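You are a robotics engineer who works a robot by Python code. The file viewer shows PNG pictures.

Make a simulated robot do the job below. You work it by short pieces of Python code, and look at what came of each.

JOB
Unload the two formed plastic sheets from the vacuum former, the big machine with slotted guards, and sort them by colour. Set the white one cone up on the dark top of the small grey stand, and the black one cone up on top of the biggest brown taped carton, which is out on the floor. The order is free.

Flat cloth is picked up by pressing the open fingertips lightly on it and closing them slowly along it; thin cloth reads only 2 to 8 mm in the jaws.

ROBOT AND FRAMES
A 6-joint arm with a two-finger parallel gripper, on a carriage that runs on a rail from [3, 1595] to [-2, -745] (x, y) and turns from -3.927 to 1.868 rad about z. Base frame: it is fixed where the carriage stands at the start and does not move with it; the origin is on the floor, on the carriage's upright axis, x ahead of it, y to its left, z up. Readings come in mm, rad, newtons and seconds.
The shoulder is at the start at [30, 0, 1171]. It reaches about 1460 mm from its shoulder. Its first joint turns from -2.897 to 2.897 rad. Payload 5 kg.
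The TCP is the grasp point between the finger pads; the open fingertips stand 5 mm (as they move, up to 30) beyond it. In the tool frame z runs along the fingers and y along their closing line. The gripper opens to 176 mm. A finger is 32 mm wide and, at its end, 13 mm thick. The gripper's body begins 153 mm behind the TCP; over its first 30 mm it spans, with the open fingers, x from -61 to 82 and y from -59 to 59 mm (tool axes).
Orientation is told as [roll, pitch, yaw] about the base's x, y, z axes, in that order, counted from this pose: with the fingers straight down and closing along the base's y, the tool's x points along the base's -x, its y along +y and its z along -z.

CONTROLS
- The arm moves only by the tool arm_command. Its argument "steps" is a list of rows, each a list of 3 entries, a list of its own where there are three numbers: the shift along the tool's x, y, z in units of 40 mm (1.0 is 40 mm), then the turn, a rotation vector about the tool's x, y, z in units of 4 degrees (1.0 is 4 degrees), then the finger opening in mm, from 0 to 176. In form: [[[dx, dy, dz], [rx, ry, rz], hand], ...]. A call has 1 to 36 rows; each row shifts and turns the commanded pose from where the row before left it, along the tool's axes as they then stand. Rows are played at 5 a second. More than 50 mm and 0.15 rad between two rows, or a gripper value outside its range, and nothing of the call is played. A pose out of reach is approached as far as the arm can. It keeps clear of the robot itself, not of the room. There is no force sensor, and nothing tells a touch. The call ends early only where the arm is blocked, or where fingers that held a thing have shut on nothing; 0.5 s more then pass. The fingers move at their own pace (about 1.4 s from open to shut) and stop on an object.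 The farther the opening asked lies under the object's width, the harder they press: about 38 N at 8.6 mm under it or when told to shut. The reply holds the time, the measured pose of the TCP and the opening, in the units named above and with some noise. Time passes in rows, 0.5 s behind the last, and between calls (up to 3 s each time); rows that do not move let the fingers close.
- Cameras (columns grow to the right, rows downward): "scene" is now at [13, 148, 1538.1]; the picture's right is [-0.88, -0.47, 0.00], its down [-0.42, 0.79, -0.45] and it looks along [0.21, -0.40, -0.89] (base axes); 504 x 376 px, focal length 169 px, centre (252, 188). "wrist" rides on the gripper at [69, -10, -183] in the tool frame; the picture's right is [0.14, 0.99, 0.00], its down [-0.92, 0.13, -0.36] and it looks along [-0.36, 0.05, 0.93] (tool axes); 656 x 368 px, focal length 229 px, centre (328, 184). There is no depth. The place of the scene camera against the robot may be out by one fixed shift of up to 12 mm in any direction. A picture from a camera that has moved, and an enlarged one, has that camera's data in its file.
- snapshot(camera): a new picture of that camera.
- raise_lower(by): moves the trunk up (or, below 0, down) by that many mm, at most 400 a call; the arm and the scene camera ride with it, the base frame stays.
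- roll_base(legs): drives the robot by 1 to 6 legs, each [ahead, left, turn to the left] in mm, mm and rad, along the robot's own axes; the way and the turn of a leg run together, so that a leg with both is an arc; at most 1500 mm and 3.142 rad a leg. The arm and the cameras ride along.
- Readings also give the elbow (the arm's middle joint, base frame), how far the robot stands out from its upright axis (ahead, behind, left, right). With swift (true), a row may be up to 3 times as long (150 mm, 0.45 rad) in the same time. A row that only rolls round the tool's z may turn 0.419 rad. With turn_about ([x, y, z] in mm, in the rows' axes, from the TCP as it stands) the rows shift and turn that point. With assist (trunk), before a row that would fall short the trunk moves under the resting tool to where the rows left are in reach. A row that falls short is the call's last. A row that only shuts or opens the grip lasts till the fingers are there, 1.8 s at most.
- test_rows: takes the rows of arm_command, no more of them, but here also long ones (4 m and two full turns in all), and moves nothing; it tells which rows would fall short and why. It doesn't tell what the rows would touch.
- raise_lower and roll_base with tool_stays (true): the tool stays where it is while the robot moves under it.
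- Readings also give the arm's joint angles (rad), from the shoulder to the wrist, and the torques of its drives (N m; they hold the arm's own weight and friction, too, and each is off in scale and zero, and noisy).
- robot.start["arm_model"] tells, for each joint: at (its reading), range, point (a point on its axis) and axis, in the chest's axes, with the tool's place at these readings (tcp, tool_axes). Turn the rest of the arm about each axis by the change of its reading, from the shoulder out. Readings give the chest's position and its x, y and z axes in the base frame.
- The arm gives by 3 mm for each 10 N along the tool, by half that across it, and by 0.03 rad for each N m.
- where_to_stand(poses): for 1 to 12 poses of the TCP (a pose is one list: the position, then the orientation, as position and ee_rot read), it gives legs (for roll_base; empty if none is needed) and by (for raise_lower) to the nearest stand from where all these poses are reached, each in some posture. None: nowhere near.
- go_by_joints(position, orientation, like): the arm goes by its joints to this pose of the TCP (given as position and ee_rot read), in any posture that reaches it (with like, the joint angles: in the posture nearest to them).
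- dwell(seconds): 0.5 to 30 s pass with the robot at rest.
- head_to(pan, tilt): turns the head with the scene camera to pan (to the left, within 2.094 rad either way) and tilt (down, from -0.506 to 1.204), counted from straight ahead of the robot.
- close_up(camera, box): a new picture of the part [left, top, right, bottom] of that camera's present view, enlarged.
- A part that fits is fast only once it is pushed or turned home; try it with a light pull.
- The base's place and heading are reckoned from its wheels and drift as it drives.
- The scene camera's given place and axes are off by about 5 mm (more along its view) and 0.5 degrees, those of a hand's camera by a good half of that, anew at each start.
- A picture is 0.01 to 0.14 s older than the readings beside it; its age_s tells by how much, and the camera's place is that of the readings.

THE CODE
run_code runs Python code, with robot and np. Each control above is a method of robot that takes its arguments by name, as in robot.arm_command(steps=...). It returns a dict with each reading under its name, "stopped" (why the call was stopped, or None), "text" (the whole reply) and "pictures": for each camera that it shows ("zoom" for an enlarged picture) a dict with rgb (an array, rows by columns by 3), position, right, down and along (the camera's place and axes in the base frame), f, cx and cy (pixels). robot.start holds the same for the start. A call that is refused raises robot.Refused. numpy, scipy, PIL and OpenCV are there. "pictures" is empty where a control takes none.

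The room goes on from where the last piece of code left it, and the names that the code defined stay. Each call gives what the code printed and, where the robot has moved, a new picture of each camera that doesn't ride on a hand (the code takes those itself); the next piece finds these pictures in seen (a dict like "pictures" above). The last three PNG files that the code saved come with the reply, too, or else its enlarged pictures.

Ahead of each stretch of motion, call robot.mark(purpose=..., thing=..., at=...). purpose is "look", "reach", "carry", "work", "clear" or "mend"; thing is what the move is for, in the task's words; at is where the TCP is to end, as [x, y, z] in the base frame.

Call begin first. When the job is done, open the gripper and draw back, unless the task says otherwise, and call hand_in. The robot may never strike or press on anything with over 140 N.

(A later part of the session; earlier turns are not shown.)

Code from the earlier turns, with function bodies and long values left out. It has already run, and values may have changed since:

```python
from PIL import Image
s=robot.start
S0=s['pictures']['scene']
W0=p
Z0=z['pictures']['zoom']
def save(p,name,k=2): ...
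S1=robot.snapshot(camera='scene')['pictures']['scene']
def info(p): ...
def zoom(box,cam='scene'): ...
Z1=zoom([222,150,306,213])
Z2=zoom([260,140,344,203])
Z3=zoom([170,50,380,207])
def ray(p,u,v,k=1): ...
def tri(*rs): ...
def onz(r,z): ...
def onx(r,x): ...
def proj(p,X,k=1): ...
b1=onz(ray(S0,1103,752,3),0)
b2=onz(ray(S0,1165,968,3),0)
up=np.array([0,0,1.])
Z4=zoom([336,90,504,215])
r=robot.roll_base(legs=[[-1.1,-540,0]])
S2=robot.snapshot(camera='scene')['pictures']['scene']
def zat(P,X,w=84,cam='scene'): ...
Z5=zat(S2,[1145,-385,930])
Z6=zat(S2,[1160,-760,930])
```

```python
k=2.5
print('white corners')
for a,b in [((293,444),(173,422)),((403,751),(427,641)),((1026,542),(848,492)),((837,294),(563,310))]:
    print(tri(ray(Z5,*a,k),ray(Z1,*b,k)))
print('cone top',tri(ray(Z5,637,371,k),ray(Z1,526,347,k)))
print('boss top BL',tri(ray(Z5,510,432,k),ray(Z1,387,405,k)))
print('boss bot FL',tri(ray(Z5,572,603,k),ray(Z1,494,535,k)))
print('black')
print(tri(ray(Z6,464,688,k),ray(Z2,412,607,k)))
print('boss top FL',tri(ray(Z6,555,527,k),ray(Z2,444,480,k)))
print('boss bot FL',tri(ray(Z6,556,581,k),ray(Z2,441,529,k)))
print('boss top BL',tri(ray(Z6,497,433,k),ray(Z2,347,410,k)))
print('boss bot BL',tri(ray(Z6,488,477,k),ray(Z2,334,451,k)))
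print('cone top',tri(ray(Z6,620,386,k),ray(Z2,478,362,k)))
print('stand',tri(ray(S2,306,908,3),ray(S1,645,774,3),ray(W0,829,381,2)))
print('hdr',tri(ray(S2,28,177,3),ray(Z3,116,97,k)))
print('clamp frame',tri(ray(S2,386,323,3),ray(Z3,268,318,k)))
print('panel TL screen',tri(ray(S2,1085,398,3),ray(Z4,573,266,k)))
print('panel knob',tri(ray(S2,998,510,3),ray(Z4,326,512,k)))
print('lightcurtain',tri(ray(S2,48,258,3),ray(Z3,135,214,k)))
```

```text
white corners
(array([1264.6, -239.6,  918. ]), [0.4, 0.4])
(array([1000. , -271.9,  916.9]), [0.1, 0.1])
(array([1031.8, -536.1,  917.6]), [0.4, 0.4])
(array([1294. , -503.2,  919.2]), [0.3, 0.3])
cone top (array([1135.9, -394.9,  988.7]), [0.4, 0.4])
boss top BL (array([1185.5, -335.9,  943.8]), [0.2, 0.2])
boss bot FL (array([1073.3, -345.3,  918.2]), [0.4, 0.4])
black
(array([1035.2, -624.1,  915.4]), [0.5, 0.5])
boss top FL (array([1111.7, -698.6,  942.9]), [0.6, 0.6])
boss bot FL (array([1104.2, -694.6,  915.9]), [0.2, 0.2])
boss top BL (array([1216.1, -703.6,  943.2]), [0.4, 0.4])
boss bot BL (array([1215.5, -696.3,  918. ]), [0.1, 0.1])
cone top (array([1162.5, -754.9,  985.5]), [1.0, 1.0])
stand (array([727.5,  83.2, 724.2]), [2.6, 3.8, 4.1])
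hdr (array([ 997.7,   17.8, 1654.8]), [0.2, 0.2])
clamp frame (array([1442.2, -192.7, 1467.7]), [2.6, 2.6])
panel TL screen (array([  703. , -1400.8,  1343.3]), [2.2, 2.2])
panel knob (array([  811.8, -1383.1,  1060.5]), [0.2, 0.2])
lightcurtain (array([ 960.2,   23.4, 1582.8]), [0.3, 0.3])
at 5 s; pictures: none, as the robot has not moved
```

```python
from scipy.spatial.transform import Rotation as Rot, Slerp
from scipy.interpolate import PchipInterpolator
R0=np.diag([-1.,1,-1])
def RM(e): return Rot.from_euler('xyz',e).as_matrix()@R0
def EU(R): return Rot.from_matrix(R@R0.T).as_euler('xyz')
cur=r
def plan(start,wps,vmax=45,wmax=0.12,acc=14,blend=60,vend=None,g0=None):
    """wps: list of (pos, euler, gap). Polyline with rounded corners, eased speed. Returns rows, poses"""
    P=[np.array(start['position'],float)]+[np.array(w[0],float) for w in wps]
    E=[np.array(start['ee_rot'],float)]+[np.array(w[1],float) for w in wps]
    for i in range(1,len(E)):
        E[i][2]=E[i-1][2]+(E[i][2]-E[i-1][2]+np.pi)%(2*np.pi)-np.pi
    G=[start['finger_gap'] if g0 is None else g0]+[w[2] for w in wps]
    kk=vmax/wmax
    L=[max(np.linalg.norm(P[i+1]-P[i]),kk*Rot.from_matrix(RM(E[i]).T@RM(E[i+1])).magnitude(),1e-3) for i in range(len(wps))]
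    s=np.r_[0,np.cumsum(L)]; T=s[-1]
    Q=np.c_[np.array(P),np.array(E),np.array(G)]
    def at(x):
        h=min(blend,x,T-x); xs=np.linspace(x-h,x+h,41)
        return np.array([np.interp(xs,s,Q[:,j]).mean() for j in range(7)])
    n=1
    while True:
        v=np.array([min(vmax,acc*(i+1),(vend or acc*0.6)+acc*0.8*(n-1-i)) for i in range(n)])
        if v.sum()>=T: break
        n+=1
    xs=np.cumsum(v)*T/v.sum(); xs[-1]=T
    rows=[];poses=[];p=P[0];R=RM(E[0])
    for x in xs:
        q=at(x);R2=RM(q[3:6])
        rows.append([(R.T@(q[:3]-p)/40).tolist(),(np.degrees(Rot.from_matrix(R.T@R2).as_rotvec())/4).tolist(),float(np.clip(q[6],0,176))])
        p=q[:3];R=R2;poses.append(q)
    return rows,np.array(poses)
np.set_printoptions(suppress=True,precision=3,linewidth=150)
eW=[0,-0.35,0.122]; zW=RM(eW)[:,2]
tipW=np.array([1137,-394.5,958]); gW=tipW-29*zW; preW=gW-95*zW
rows,poses=plan(cur,[(preW+[-110,-45,55],[0,-0.33,0.11],105),(preW,eW,100)])
print(poses)
print(robot.test_rows(steps=rows)['text'])
```

```text
[[ 571.143 -734.727 1176.457    0.001   -0.008    0.001  174.073]
 [ 593.029 -719.38  1173.972    0.001   -0.025    0.007  170.418]
 [ 625.858 -696.361 1170.244    0.001   -0.05     0.015  164.936]
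 [ 661.032 -671.697 1166.249    0.001   -0.078    0.025  159.063]
 [ 696.206 -647.033 1162.255    0.001   -0.105    0.034  153.189]
 [ 731.38  -622.369 1158.261    0.001   -0.132    0.043  147.316]
 [ 766.554 -597.706 1154.266    0.001   -0.16     0.052  141.443]
 [ 801.728 -573.042 1150.272    0.      -0.187    0.062  135.569]
 [ 836.902 -548.378 1146.277    0.      -0.215    0.071  129.696]
 [ 872.076 -523.714 1142.283    0.      -0.242    0.08   123.822]
 [ 907.249 -499.05  1138.289    0.      -0.27     0.09   117.949]
 [ 942.432 -474.47  1134.174    0.      -0.297    0.099  112.112]
 [ 977.876 -452.292 1126.61     0.      -0.319    0.107  107.306]
 [1013.693 -433.569 1114.087    0.      -0.334    0.113  103.984]
 [1047.443 -419.046 1098.159    0.      -0.341    0.117  102.152]
 [1072.247 -408.899 1085.757    0.      -0.346    0.12   101.025]
 [1088.032 -402.442 1077.865    0.      -0.349    0.121  100.307]
 [1094.797 -399.674 1074.482    0.      -0.35     0.122  100.   ]]
every row is in reach
at 5 s; pictures: scene
```

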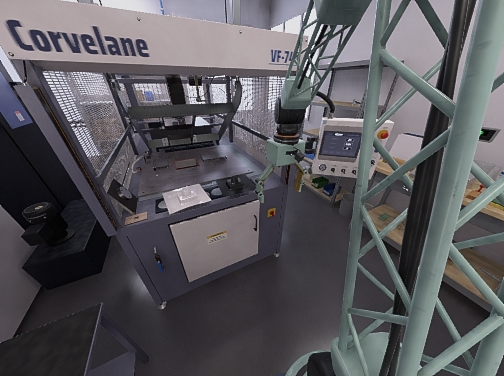

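```python
robot.mark(purpose='reach',thing='white formed plastic sheet',at=gW.round().tolist())
cur=robot.arm_command(steps=rows); print(cur['text'])
W1=robot.snapshot(camera='wrist')['pictures']['wrist']; save(W1,'w1.png',2)
WZ1=zat(W1,[1136,-395,989],220,'wrist'); save(WZ1,'wz1.png',2)
S3=robot.snapshot(camera='scene')['pictures']['scene']
Z7=zat(S3,[1120,-395,1020]); save(Z7,'z7.png',2.5)
```

```text
t: 8.8
position: [1095.7, -400.9, 1074.9]
ee_rot: [-0.003, -0.346, 0.116]
finger_gap: 101.2
joint angles: [-0.133, 0.86, 0.0, 1.178, -0.007, 0.756, 0.016]
joint torques: [0.84, -71.46, -1.24, -23.65, -0.02, -0.73, 0.02]
elbow: [547.8, -471.6, 1556.6]
joints allow a turn about the tool's z of: [2.967, -2.967]
trunk travel left (down, up): [-138.0, 212.0]
robot x, y, heading: [-1.3, -538.4, -0.002]
stands out: [1127.0, 247.0, 2362.0, 438.0]
chest position: [-1.1, -537.9, 1171.9]
chest axes: [[1.0, -0.0036, 0.0002], [0.0036, 1.0, 0.0], [-0.0002, 0.0, 1.0]]
head pan, tilt: [-0.452, 0.55]
at 9 s; pictures: scene, w1.png, wz1.png, z7.png
```

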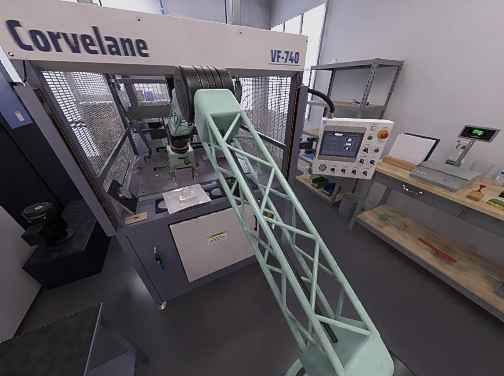

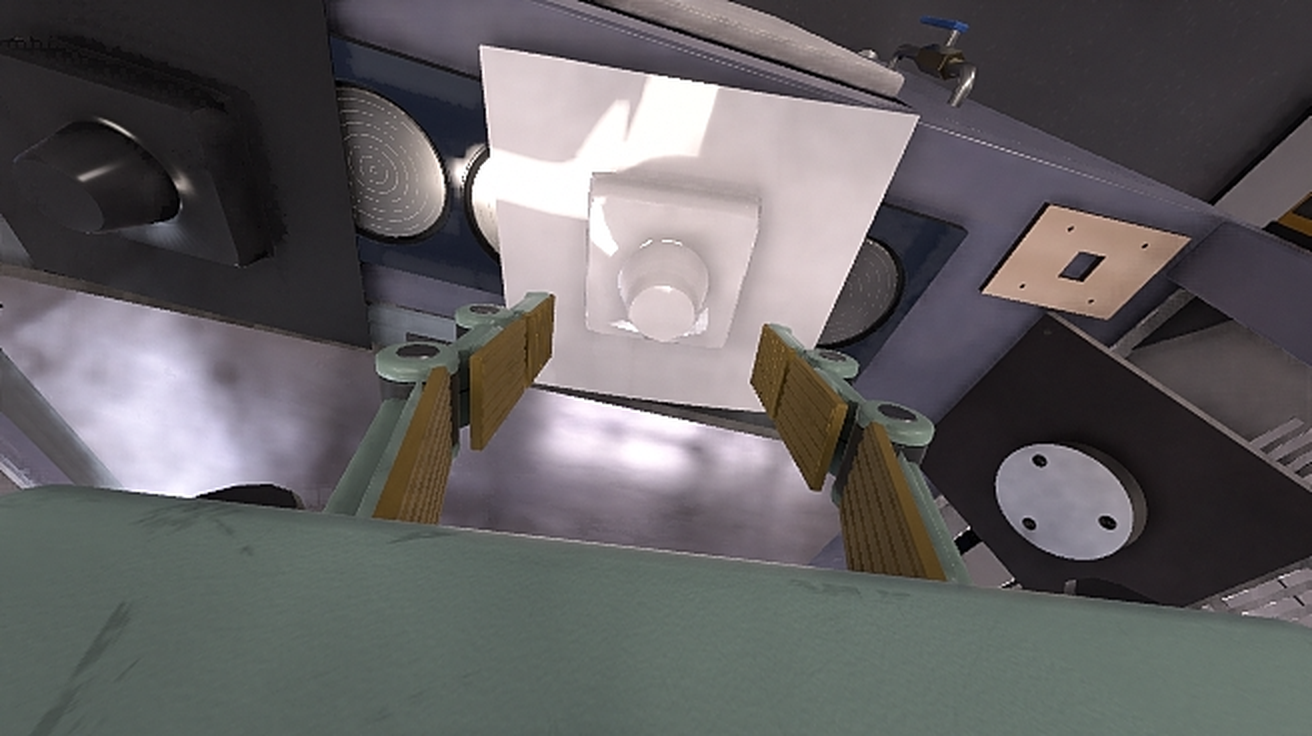

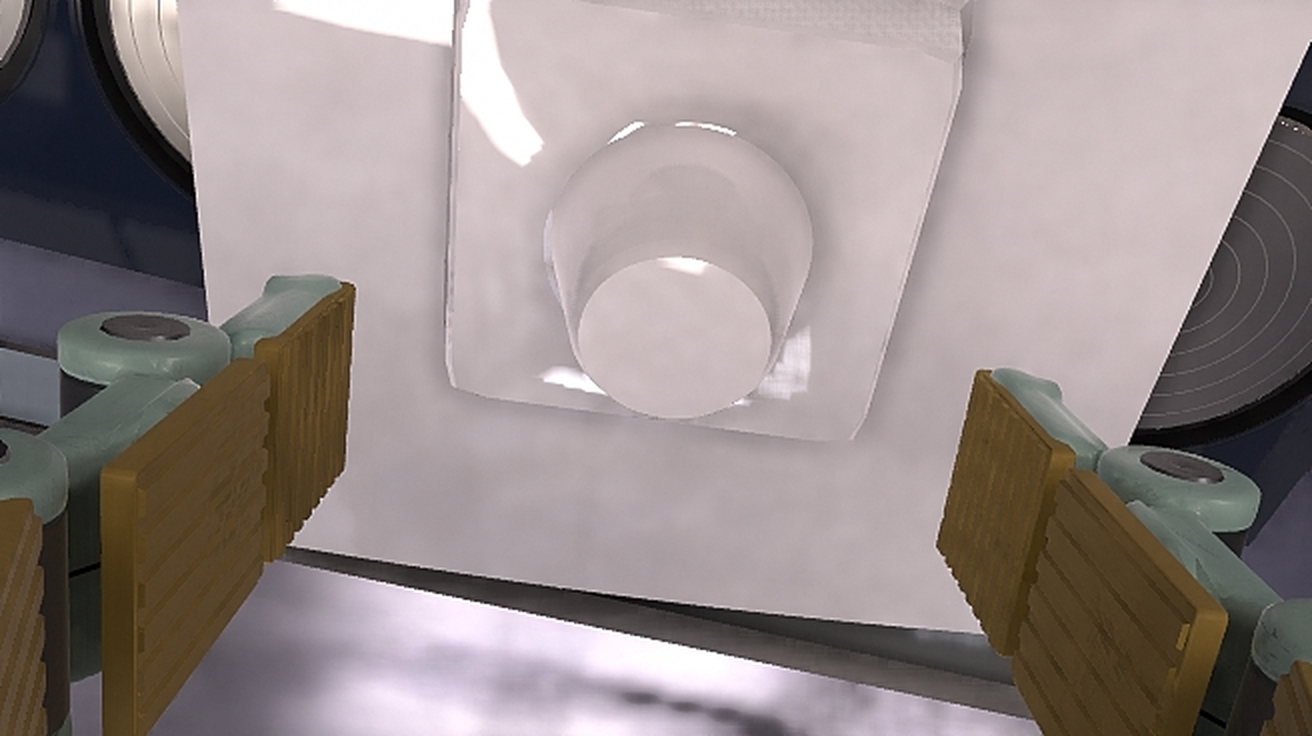

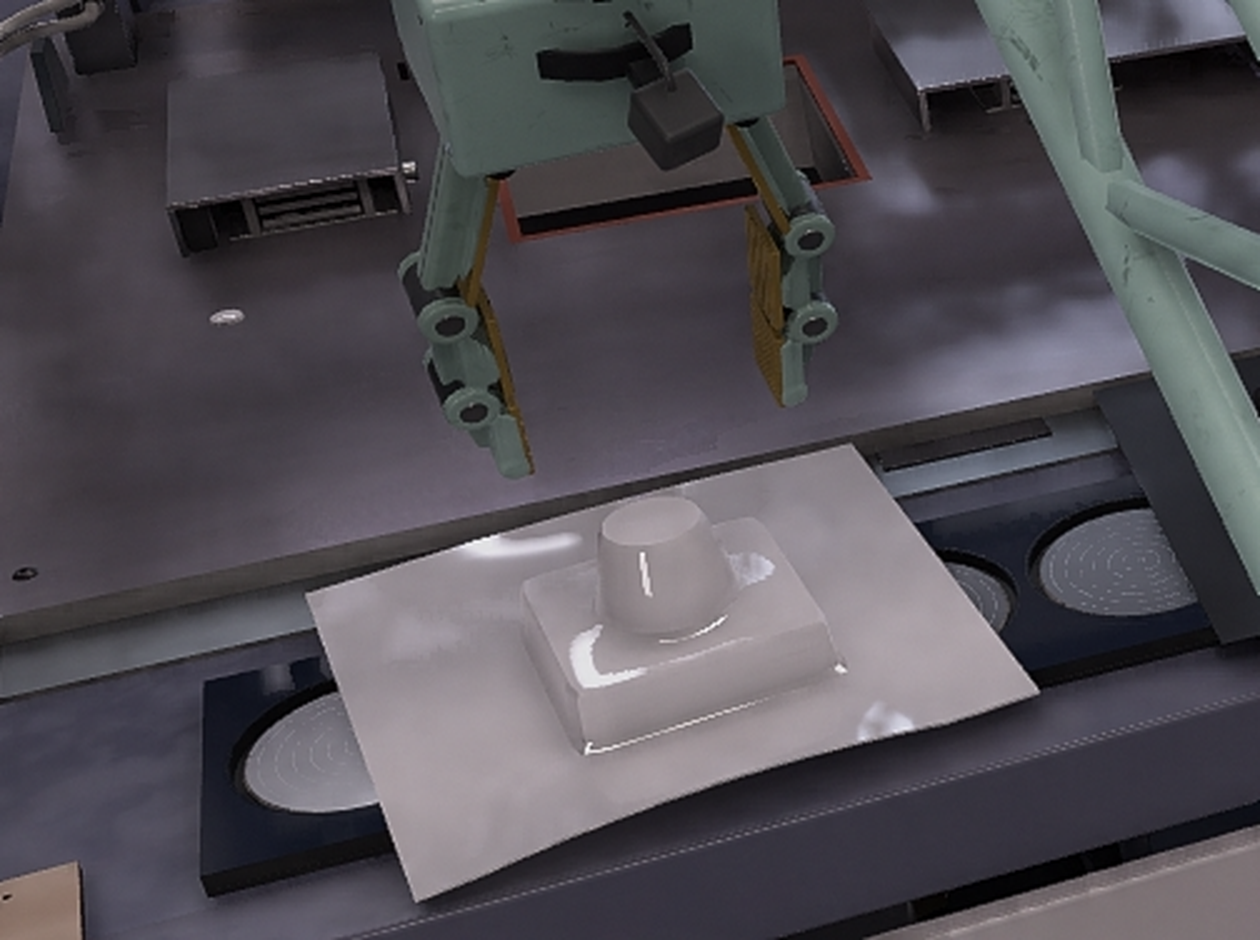

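```python
Rc=RM(cur['ee_rot']); pc=np.array(cur['position'])
def totool(X,c=None):
    c=c or cur; return (RM(c['ee_rot']).T@(np.array(X)-np.array(c['position']))).round(1)
def ontooly(r,y,c=None):
    c=c or cur; R=RM(c['ee_rot']);o=R.T@(r[0]-np.array(c['position']));d=R.T@r[1]
    return (o+d*(y-o[1])/d[1]).round(1)
g=cur['finger_gap']/2
print('tips',ontooly(ray(WZ1,355,284,2),-g),ontooly(ray(WZ1,345,470,2),-g),ontooly(ray(WZ1,976,371,2),g),ontooly(ray(WZ1,937,545,2),g))
for a,b in [((355,284),(781,407)),((976,371),(535,472))]:
    X,e=tri(ray(WZ1,*a,2),ray(Z7,*b,2.5)); print(X,e,totool(X))
print('cone',tri(ray(WZ1,675,337,2),ray(Z7,651,521,2.5)))
print('corners',tri(ray(W1,480,45,2),ray(Z7,1040,692,2.5)),tri(ray(W1,919,116,2),ray(Z7,417,902,2.5)))
for z in (910,917,924):
    a=onz(ray(W1,480,45,2),z);b=onz(ray(W1,919,116,2),z);print(z,a,b,np.linalg.norm(a-b))
print('cone top dia',np.linalg.norm(onz(ray(WZ1,579,330,2),988)-onz(ray(WZ1,771,344,2),988)))
print('cone base',onz(ray(WZ1,549,225,2),944),onz(ray(WZ1,812,255,2),944))
print('black cone',tri(ray(W1,58,194,2),ray(Z6,620,386,2.5)),onz(ray(W1,58,194,2),987))
print('black BL',tri(ray(W1,370,350,2),ray(Z6,334,436,2.5)))
for sg in (1,-1): print(proj(Z7,pc+Rc@np.array([16,sg*g,25]),2.5))
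```

```text
tips [ 18.  -50.6  26.9] [-13.8 -50.6  28.1] [16.1 50.6 33.3] [-15.   50.6  32.2]
[1083.6 -452.7 1058.9] [2.7, 2.7] [ 22.4 -50.    9.1]
[1075.8 -356.5 1056. ] [1.8, 1.8] [20.2 46.4 12.7]
cone (array([1120. , -395.1,  997.8]), [0.2, 0.2])
corners (array([1028.3, -532.2,  917.9]), [3.9, 3.9]) (array([ 998. , -273.2,  917. ]), [1.0, 1.0])
910 [1029.3 -530.8  910. ] [ 998.4 -270.9  910. ] 261.73043384367816
917 [1027.9 -528.5  917. ] [ 997.7 -274.3  917. ] 255.98765595239158
924 [1026.6 -526.1  924. ] [ 997.1 -277.8  924. ] 250.046275717116
cone top dia 40.02811511925086
cone base [1133.6 -424.2  944. ] [1124.6 -363.   944. ]
black cone (array([1151.9, -749. ,  983.8]), [6.5, 6.5]) [1143.7 -734.8  987. ]
black BL (array([1286.8, -629.9,  919.5]), [4.6, 4.6])
[530.236 488.953]
[773.418 423.553]
at 9 s; pictures: none, as the robot has not moved
```

```python
print('open tips',[ontooly(ray(W0,*q,2),y,s) for q,y in [((458,293),-88),((459,360),-88),((855,348),88),((836,410),88)]])
for ext in (24,27,30):
    offs=[]
    for sg,q in ((1,(535,472)),(-1,(781,407))):
        X=pc+Rc@np.array([16,sg*g,ext]); o,d=ray(Z7,*q,2.5); offs.append((X-o)-d*((X-o)@d))
    off=np.mean(offs,0)
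    sh=lambda r:(r[0]+off,r[1])
    print(ext,off,'cone',tri(ray(WZ1,675,337,2),sh(ray(Z7,651,521,2.5))))
    print('  corners',tri(ray(W1,480,45,2),sh(ray(Z7,1040,692,2.5))),tri(ray(W1,919,116,2),sh(ray(Z7,417,902,2.5))))
    print('  black',tri(ray(W1,58,194,2),sh(ray(Z6,620,386,2.5))))
# start pose fingertips seen in Z1
Rs=RM(s['ee_rot']);ps=np.array(s['position'])
for sg,q in ((1,(629,789)),(-1,(1149,633))):
    X=ps+Rs@np.array([16,sg*88,5]); o,d=ray(Z1,*q,2.5); print((X-o)-d*((X-o)@d),(X-o)@d)
```

```text
open tips [array([ 17.3, -88. ,   9.3]), array([-13.6, -88. ,   9.2]), array([16.7, 88. , 10.5]), array([-14.4,  88. ,  10. ])]
24 [-2.552  3.902 -5.156] cone (array([1127.9, -392.4,  986.5]), [1.3, 1.3])
  corners (array([1029.2, -531.5,  911.4]), [1.1, 1.1]) (array([ 998.8, -269.1,  909.3]), [1.3, 1.3])
  black (array([1150.6, -746.8,  981.3]), [3.0, 3.0])
27 [-3.487  4.072 -6.957] cone (array([1130.2, -392.1,  982.9]), [1.1, 1.1])
  corners (array([1029.6, -531.9,  908.8]), [0.7, 0.7]) (array([ 998.9, -268.5,  907. ]), [0.8, 0.8])
  black (array([1150.9, -747.4,  979.8]), [2.1, 2.1])
30 [-4.422  4.242 -8.757] cone (array([1132.5, -391.9,  979.4]), [0.9, 0.9])
  corners (array([1030. , -532.4,  906.2]), [0.3, 0.3]) (array([ 999. , -267.8,  904.7]), [0.4, 0.4])
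  black (array([1151.2, -748. ,  978.2]), [1.2, 1.2])
[-2.444  3.798 -5.485] 690.1536684741204
[-1.645  4.455 -6.948] 778.7175823650281
at 9 s; pictures: none, as the robot has not moved
```

```python
OFF=np.array([-3.5,4,-7.])
tipW=np.array([1130.5,-393,951]); gW=tipW-30*zW
robot.mark(purpose='reach',thing='white formed plastic sheet',at=gW.round().tolist())
rows,poses=plan(cur,[(gW,eW,84)],vmax=30,acc=12)
rows+=[[[0,0,0],[0,0,0],42]]
cur=robot.arm_command(steps=rows); print(gW,cur['text'])
W2=robot.snapshot(camera='wrist')['pictures']['wrist']; save(W2,'w2.png',2)
Z8=zat(S3,[1120,-395,980]); save(Z8,'z8.png',2.5)
```

```text
[1120.29  -394.252  979.181] t: 11.0
position: [1120.6, -395.0, 979.6]
ee_rot: [0.004, -0.351, 0.123]
finger_gap: 59.6
joint angles: [-0.134, 0.97, 0.0, 1.152, 0.002, 0.665, 0.003]
joint torques: [0.23, -77.31, -1.69, -22.79, -0.04, -1.21, 0.05]
elbow: [585.8, -466.2, 1500.6]
joints allow a turn about the tool's z of: [2.967, -2.967]
trunk travel left (down, up): [-138.0, 212.0]
robot x, y, heading: [-1.3, -538.4, -0.002]
stands out: [1152.0, 247.0, 2362.0, 438.0]
chest position: [-0.9, -537.9, 1171.9]
chest axes: [[1.0, -0.0036, 0.0], [0.0036, 1.0, 0.0], [0.0, 0.0, 1.0]]
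head pan, tilt: [-0.452, 0.55]
at 11 s; pictures: scene, w2.png, z8.png
```

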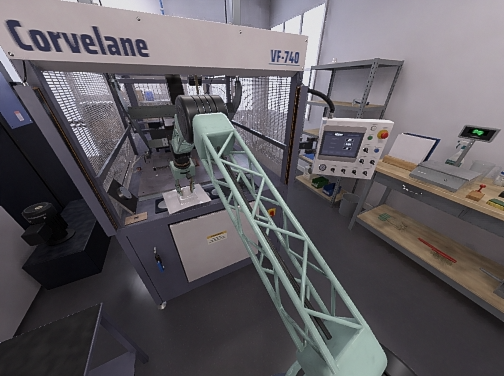

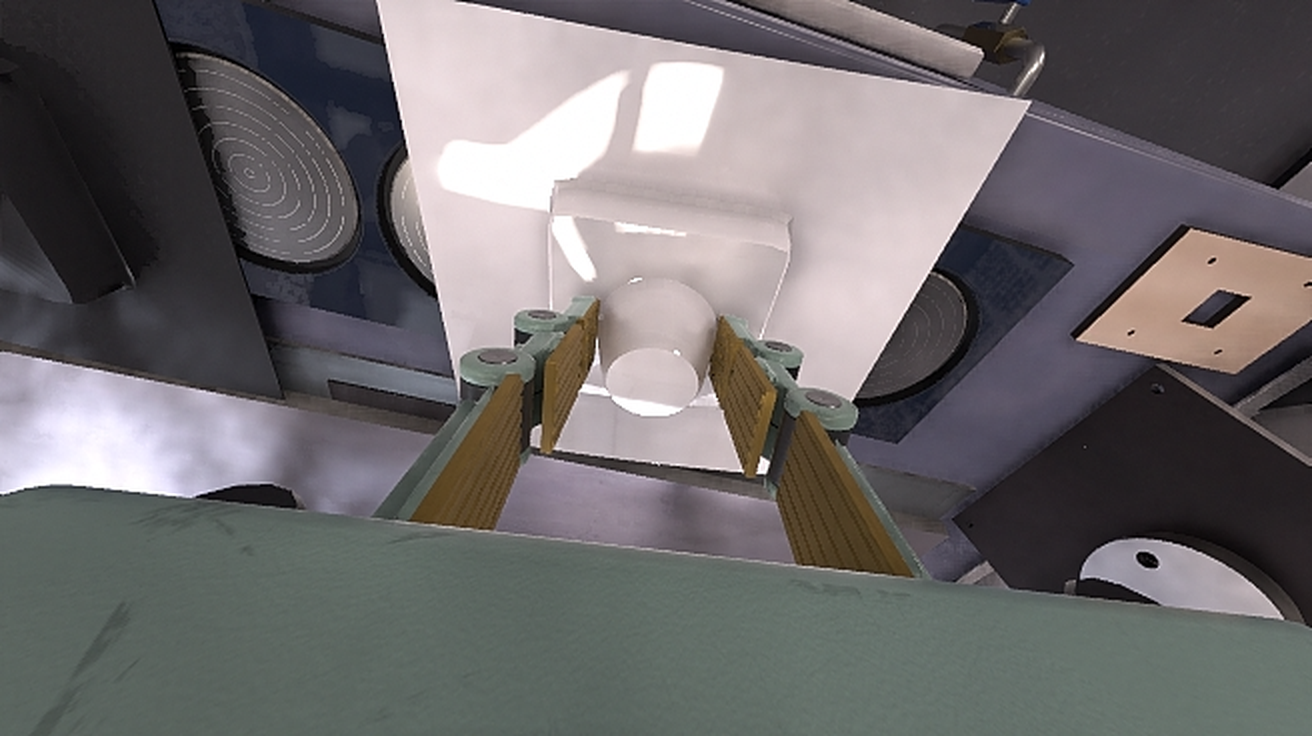

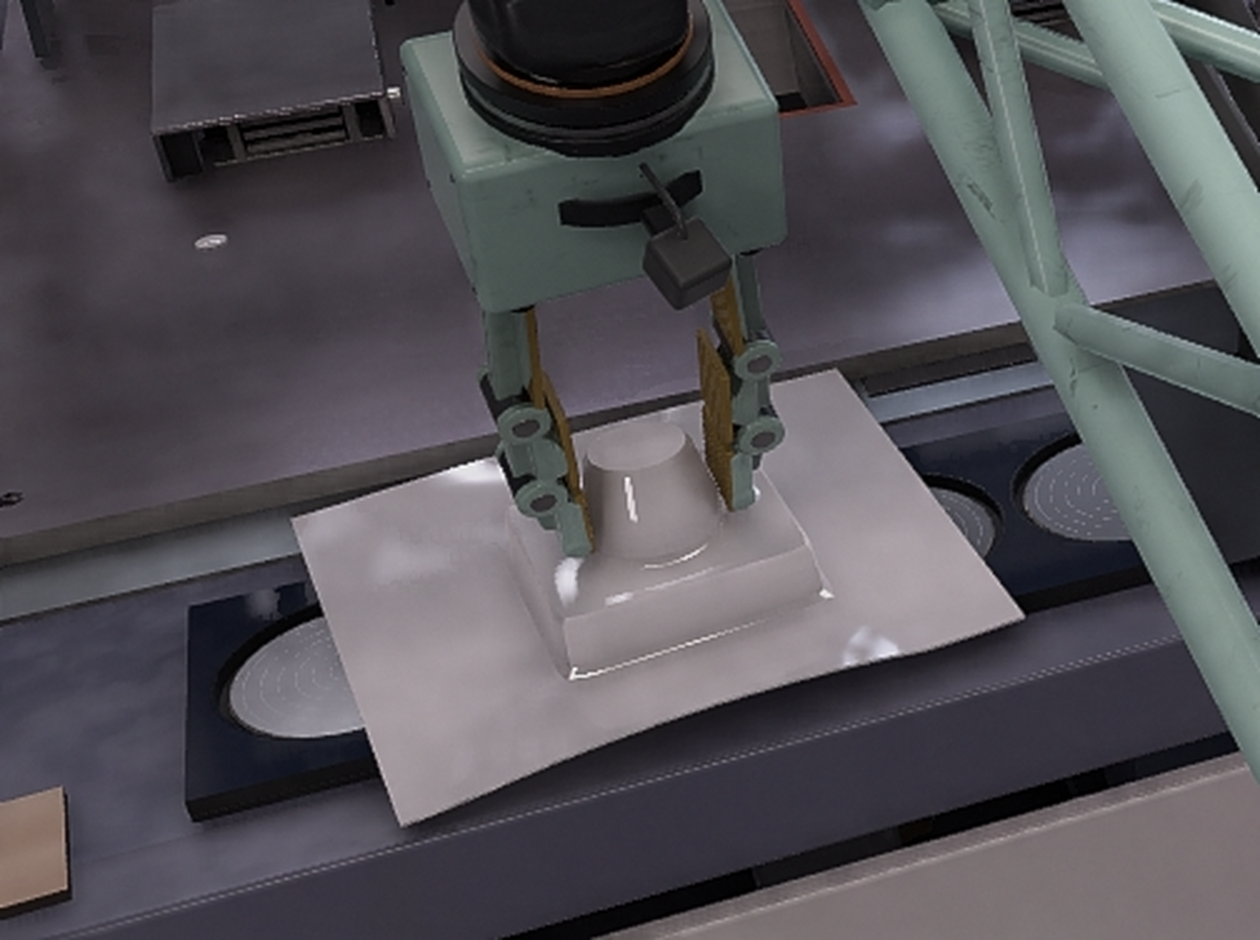

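```python
gripW=cur
print(tri(ray(W1,919,116,2),ray(W2,1031,101,2)))
eS=[0,-0.35,np.pi/2]
wps=[([1115,-395,1060],eW,42),([800,-350,1070],[0,-0.35,0.3],42),([590,0,1000],[0,-0.35,1.0],42),([499,296,920],eS,42),([499,296,830],eS,42)]
rows,poses=plan(cur,wps,g0=42,acc=12,blend=70)
print(len(rows));print(poses)
print(robot.test_rows(steps=rows)['text'])
r2,_=plan(cur,wps[:-1]+[([499,296,775],eS,42)],g0=42,acc=12,blend=70)
print(robot.test_rows(steps=r2)['text'])
```

```text
(array([ 999. , -265.1,  897.6]), [0.6, 0.6])
31
[[1119.777 -395.     991.421    0.003   -0.351    0.123   42.   ]
 [1118.13  -395.    1015.064    0.002   -0.351    0.123   42.   ]
 [1103.238 -393.091 1037.482    0.001   -0.35     0.13    42.   ]
 [1076.092 -389.395 1056.546    0.      -0.35     0.144   42.   ]
 [1036.457 -383.78  1062.493    0.      -0.35     0.166   42.   ]
 [ 992.488 -377.498 1063.889    0.      -0.35     0.191   42.   ]
 [ 948.519 -371.217 1065.285    0.      -0.35     0.216   42.   ]
 [ 904.55  -364.936 1066.681    0.      -0.35     0.241   42.   ]
 [ 860.767 -358.383 1067.999    0.      -0.35     0.266   42.   ]
 [ 821.687 -344.968 1067.364    0.      -0.35     0.303   42.   ]
 [ 789.246 -321.868 1063.97     0.      -0.35     0.354   42.   ]
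 [ 763.446 -289.077 1057.815    0.      -0.35     0.422   42.   ]
 [ 740.912 -251.52  1050.304    0.      -0.35     0.497   42.   ]
 [ 718.378 -213.964 1042.793    0.      -0.35     0.572   42.   ]
 [ 695.845 -176.408 1035.282    0.      -0.35     0.647   42.   ]
 [ 673.311 -138.851 1027.77     0.      -0.35     0.722   42.   ]
 [ 650.777 -101.295 1020.259    0.      -0.35     0.797   42.   ]
 [ 628.243  -63.738 1012.748    0.      -0.35     0.873   42.   ]
 [ 606.997  -25.717 1004.767    0.      -0.35     0.948   42.   ]
 [ 588.805   13.406  995.674    0.      -0.35     1.025   42.   ]
 [ 573.676   53.634  985.465    0.      -0.35     1.103   42.   ]
 [ 560.884   94.706  974.404    0.      -0.35     1.183   42.   ]
 [ 548.241  135.831  963.289    0.      -0.35     1.262   42.   ]
 [ 535.598  176.956  952.174    0.      -0.35     1.341   42.   ]
 [ 522.955  218.081  941.059    0.      -0.35     1.421   42.   ]
 [ 511.326  255.907  927.271    0.      -0.35     1.493   42.   ]
 [ 503.459  281.496  903.567    0.      -0.35     1.543   42.   ]
 [ 499.161  295.476  879.345    0.      -0.35     1.57    42.   ]
 [ 499.     296.     853.7      0.      -0.35     1.571   42.   ]
 [ 499.     296.     837.11     0.      -0.35     1.571   42.   ]
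 [ 499.     296.     830.       0.      -0.35     1.571   42.   ]]
every row is in reach
every row is in reach
at 11 s; pictures: scene
```

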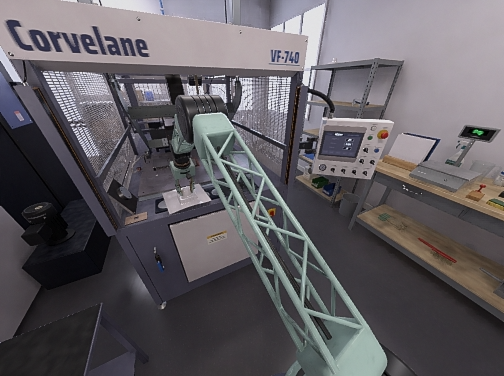

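```python
robot.mark(purpose='carry',thing='white formed plastic sheet',at=[499,296,788])
cur=robot.arm_command(steps=rows); print(cur['text'])
W3=robot.snapshot(camera='wrist')['pictures']['wrist']; save(W3,'w3.png',2)
S4=robot.snapshot(camera='scene')['pictures']['scene']; save(S4,'s4.png',2.5)
```

```text
t: 17.6
position: [498.1, 294.8, 826.1]
ee_rot: [-0.003, -0.349, 1.572]
finger_gap: 59.6
joint angles: [-0.998, 0.963, 0.0, 1.592, 0.583, 0.342, -1.107]
joint torques: [0.23, -72.07, -1.56, -16.73, 0.23, -0.51, 0.09]
elbow: [336.2, -71.4, 1506.1]
joints allow a turn about the tool's z of: [4.014, -1.92]
trunk travel left (down, up): [-138.0, 212.0]
robot x, y, heading: [-1.3, -538.4, -0.002]
stands out: [564.0, 247.0, 2362.0, 438.0]
chest position: [-0.8, -537.8, 1171.9]
chest axes: [[1.0, -0.0036, -0.0001], [0.0036, 1.0, -0.0001], [0.0001, 0.0001, 1.0]]
head pan, tilt: [-0.452, 0.55]
at 18 s; pictures: scene, w3.png, s4.png
```

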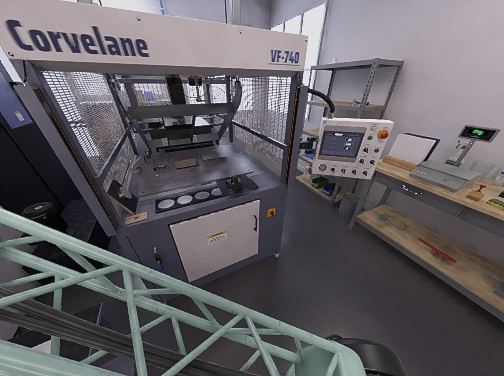

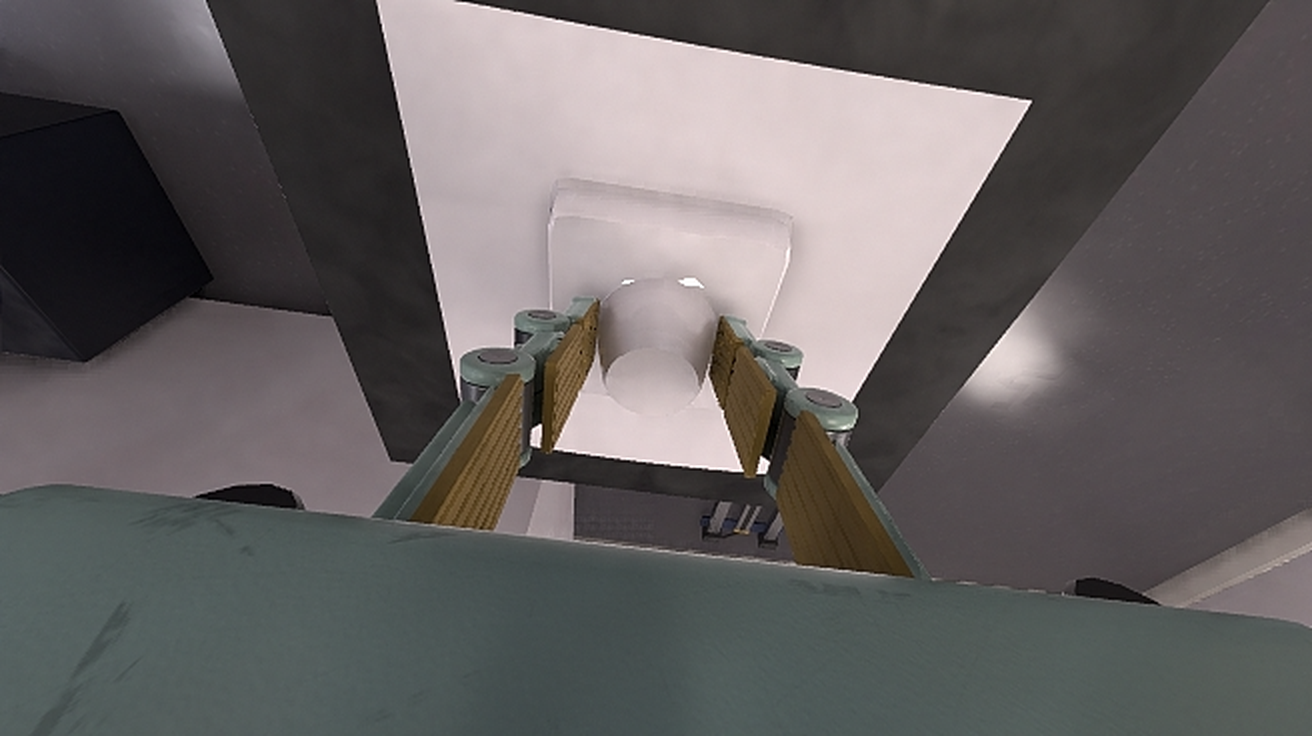

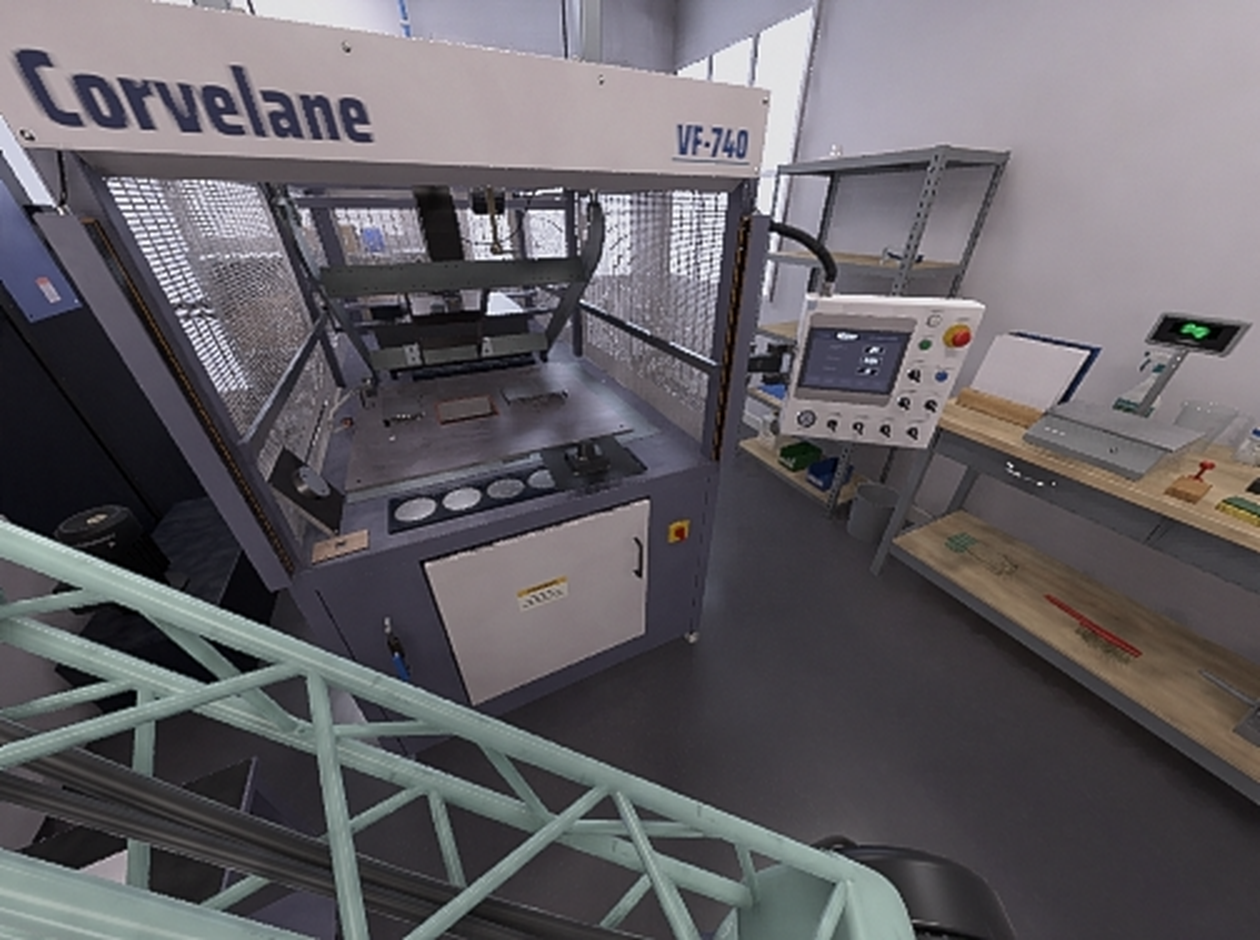

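```python
def plane(P,a,b,k):
    o,d1=ray(P,*a,k);_,d2=ray(P,*b,k);n=np.cross(d1,d2);return o,n/np.linalg.norm(n)
def hit(r,pl): o,d=r; return (o+d*((pl[0]-o)@pl[1])/(d@pl[1])).round(1)
pl=plane(W0,(934,16),(1304,78),2); print([hit(ray(W3,*q,2),pl) for q in [(1270,0),(880,490)]])
pl=plane(W0,(835,382),(1116,419),2); print([hit(ray(W3,*q,2),pl) for q in [(207,0),(390,460)]])
print(tri(ray(W3,390,460,2),ray(W0,1116,419,2)))
Z9=zoom([10,290,124,375]); save(Z9,'z9.png',2)
Z10=zat(S4,[1160,-760,930]); save(Z10,'z10.png',2.5)
Image.fromarray(W0['rgb']).crop((400,0,656,230)).resize((1280,1150),Image.BICUBIC).save('w0c.png')
# machine features between the two hand pictures
for a,b in [((1047,203),(1186,225)),((981,291),(1075,336)),((1108,319),(1263,374)),((370,350),(283,400)),((967,228),(1074,264))]:
    print(tri(ray(W1,*a,2),ray(W2,*b,2)))
```

```text
[array([259.4, 143.4, 712.4]), array([257. , 511. , 711.3])]
[array([730.1, 208. , 706.1]), array([728.7, 561.4, 710.5])]
(array([728.6, 560.8, 710.5]), [0.4, 0.4])
(array([1025.8, -140.1,  887.5]), [0.6, 0.6])
(array([1099.7, -134.1,  887. ]), [0.8, 0.8])
(array([1078.3,  -62.6,  924.8]), [2.8, 2.8])
(array([1301.7, -637.6,  900.2]), [0.7, 0.7])
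(array([1053.4, -192.9,  904.1]), [0.7, 0.7])
at 18 s; pictures: z9.png, z10.png, w0c.png
```

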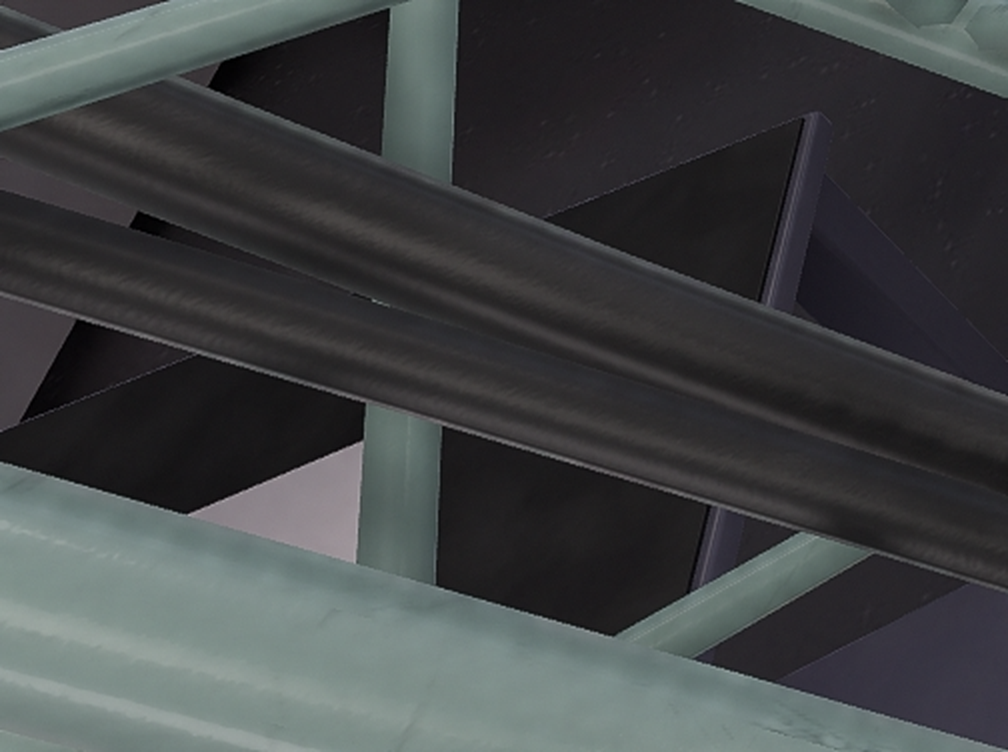

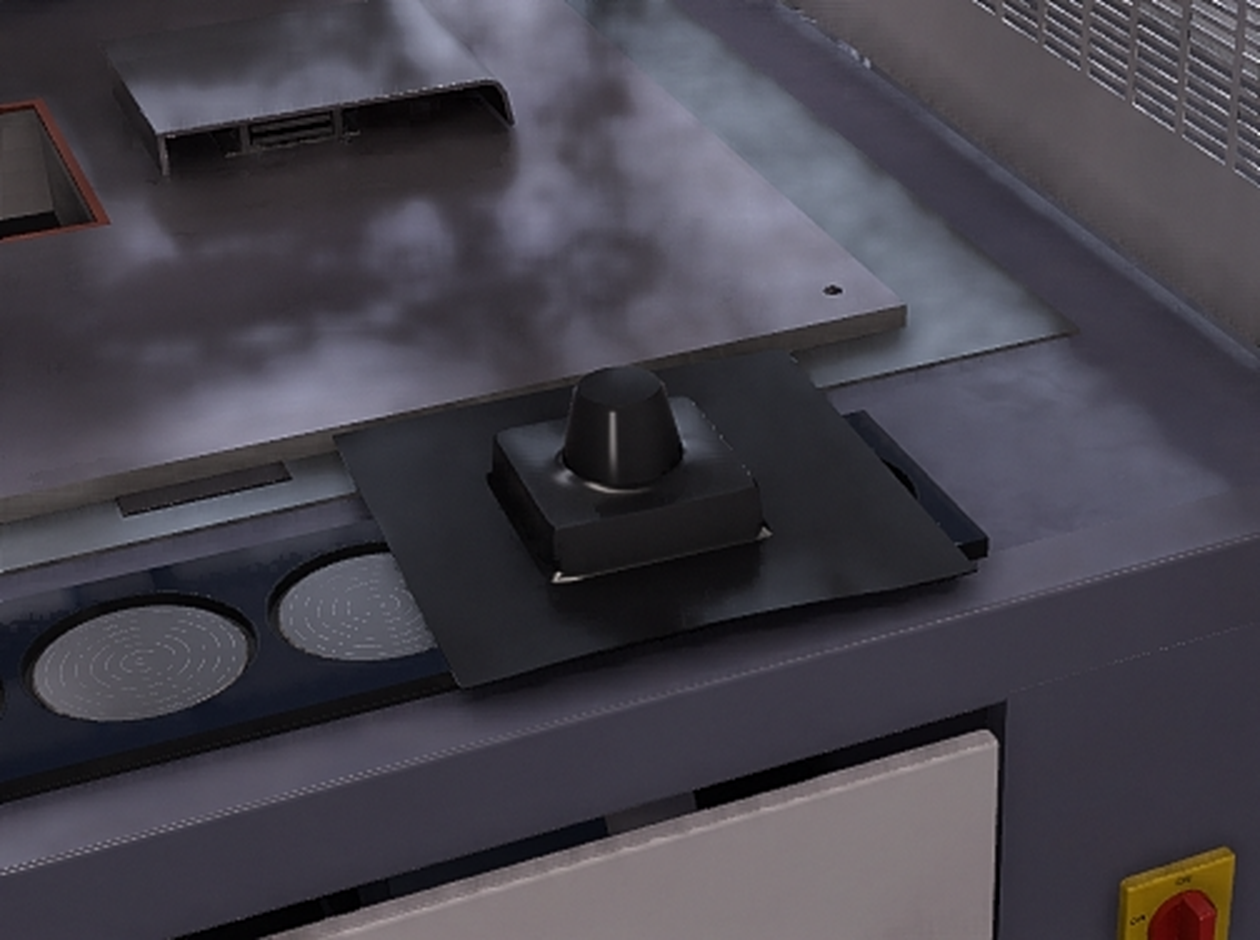

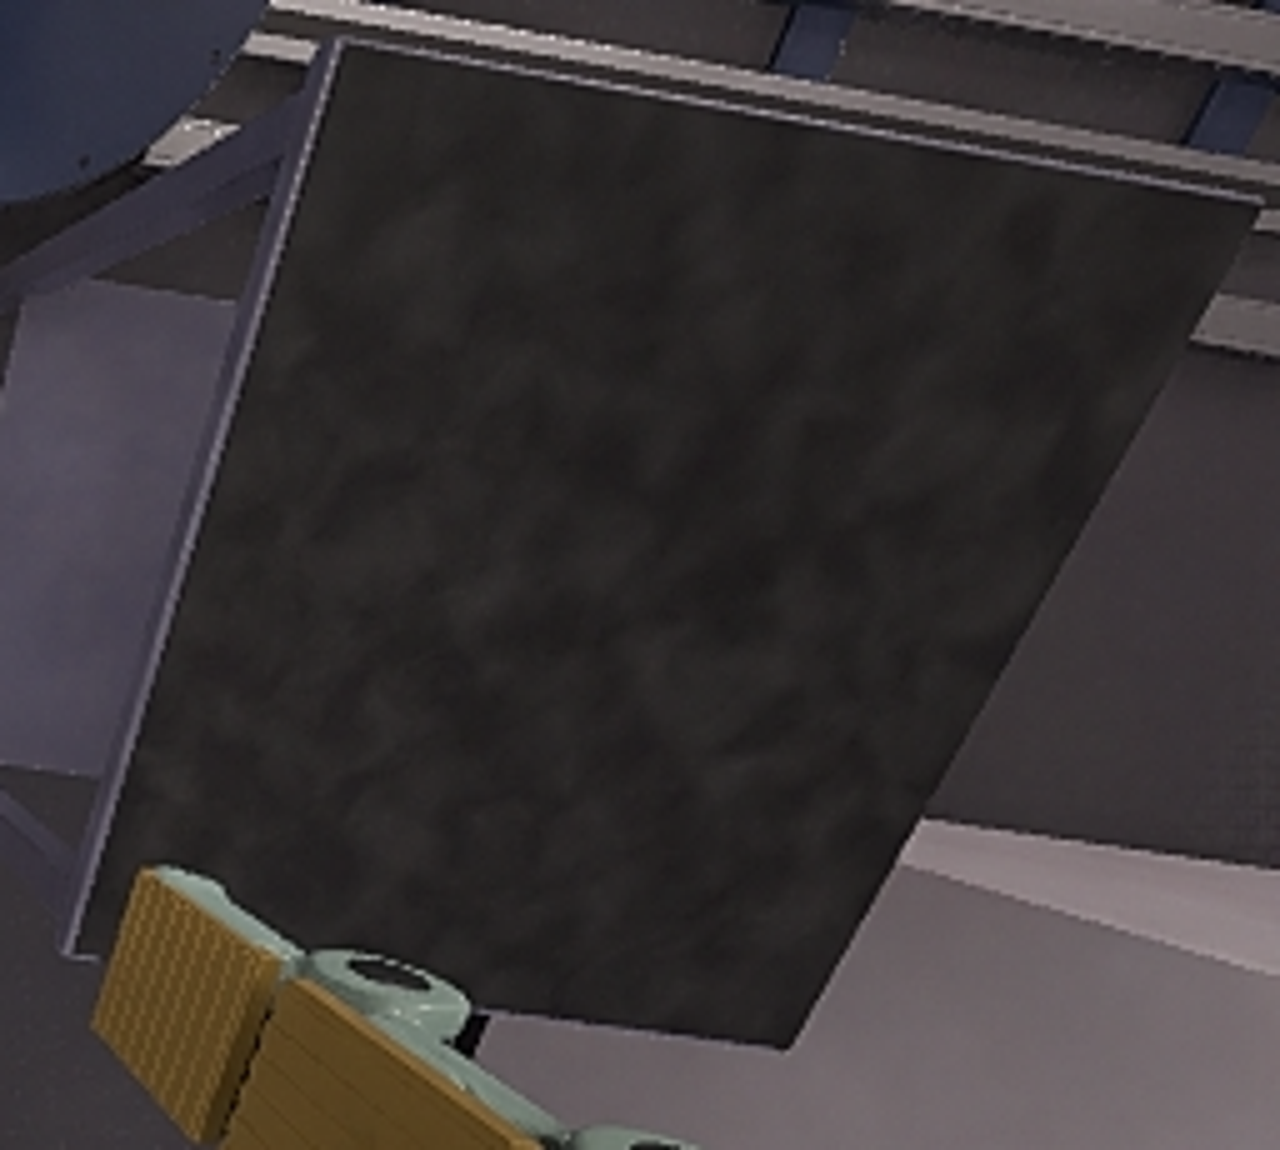

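```python
robot.mark(purpose='carry',thing='white formed plastic sheet',at=[499,296,785])
rows,poses=plan(cur,[([499,296,785],eS,42)],g0=42,vmax=14,acc=6)
print(poses[:,2])
cur=robot.arm_command(steps=rows); print(cur['text'])
W4=robot.snapshot(camera='wrist')['pictures']['wrist']; save(W4,'w4.png',2)
Z11=zoom([10,290,124,375]); save(Z11,'z11.png',2)
```

```text
[820.392 808.975 796.417 788.425 785.   ]
t: 19.1
position: [499.1, 295.2, 786.7]
ee_rot: [-0.001, -0.349, 1.573]
finger_gap: 58.9
joint angles: [-0.995, 1.012, 0.0, 1.578, 0.654, 0.314, -1.183]
joint torques: [-0.06, -69.54, -2.13, -15.14, 0.3, -0.61, -0.19]
elbow: [341.0, -56.1, 1478.8]
joints allow a turn about the tool's z of: [4.189, -1.745]
trunk travel left (down, up): [-138.0, 212.0]
robot x, y, heading: [-1.3, -538.4, -0.002]
stands out: [564.0, 247.0, 2362.0, 438.0]
chest position: [-1.0, -538.0, 1171.9]
chest axes: [[1.0, -0.0036, 0.0001], [0.0036, 1.0, 0.0001], [-0.0001, -0.0001, 1.0]]
head pan, tilt: [-0.452, 0.55]
at 19 s; pictures: scene, w4.png, z11.png
```

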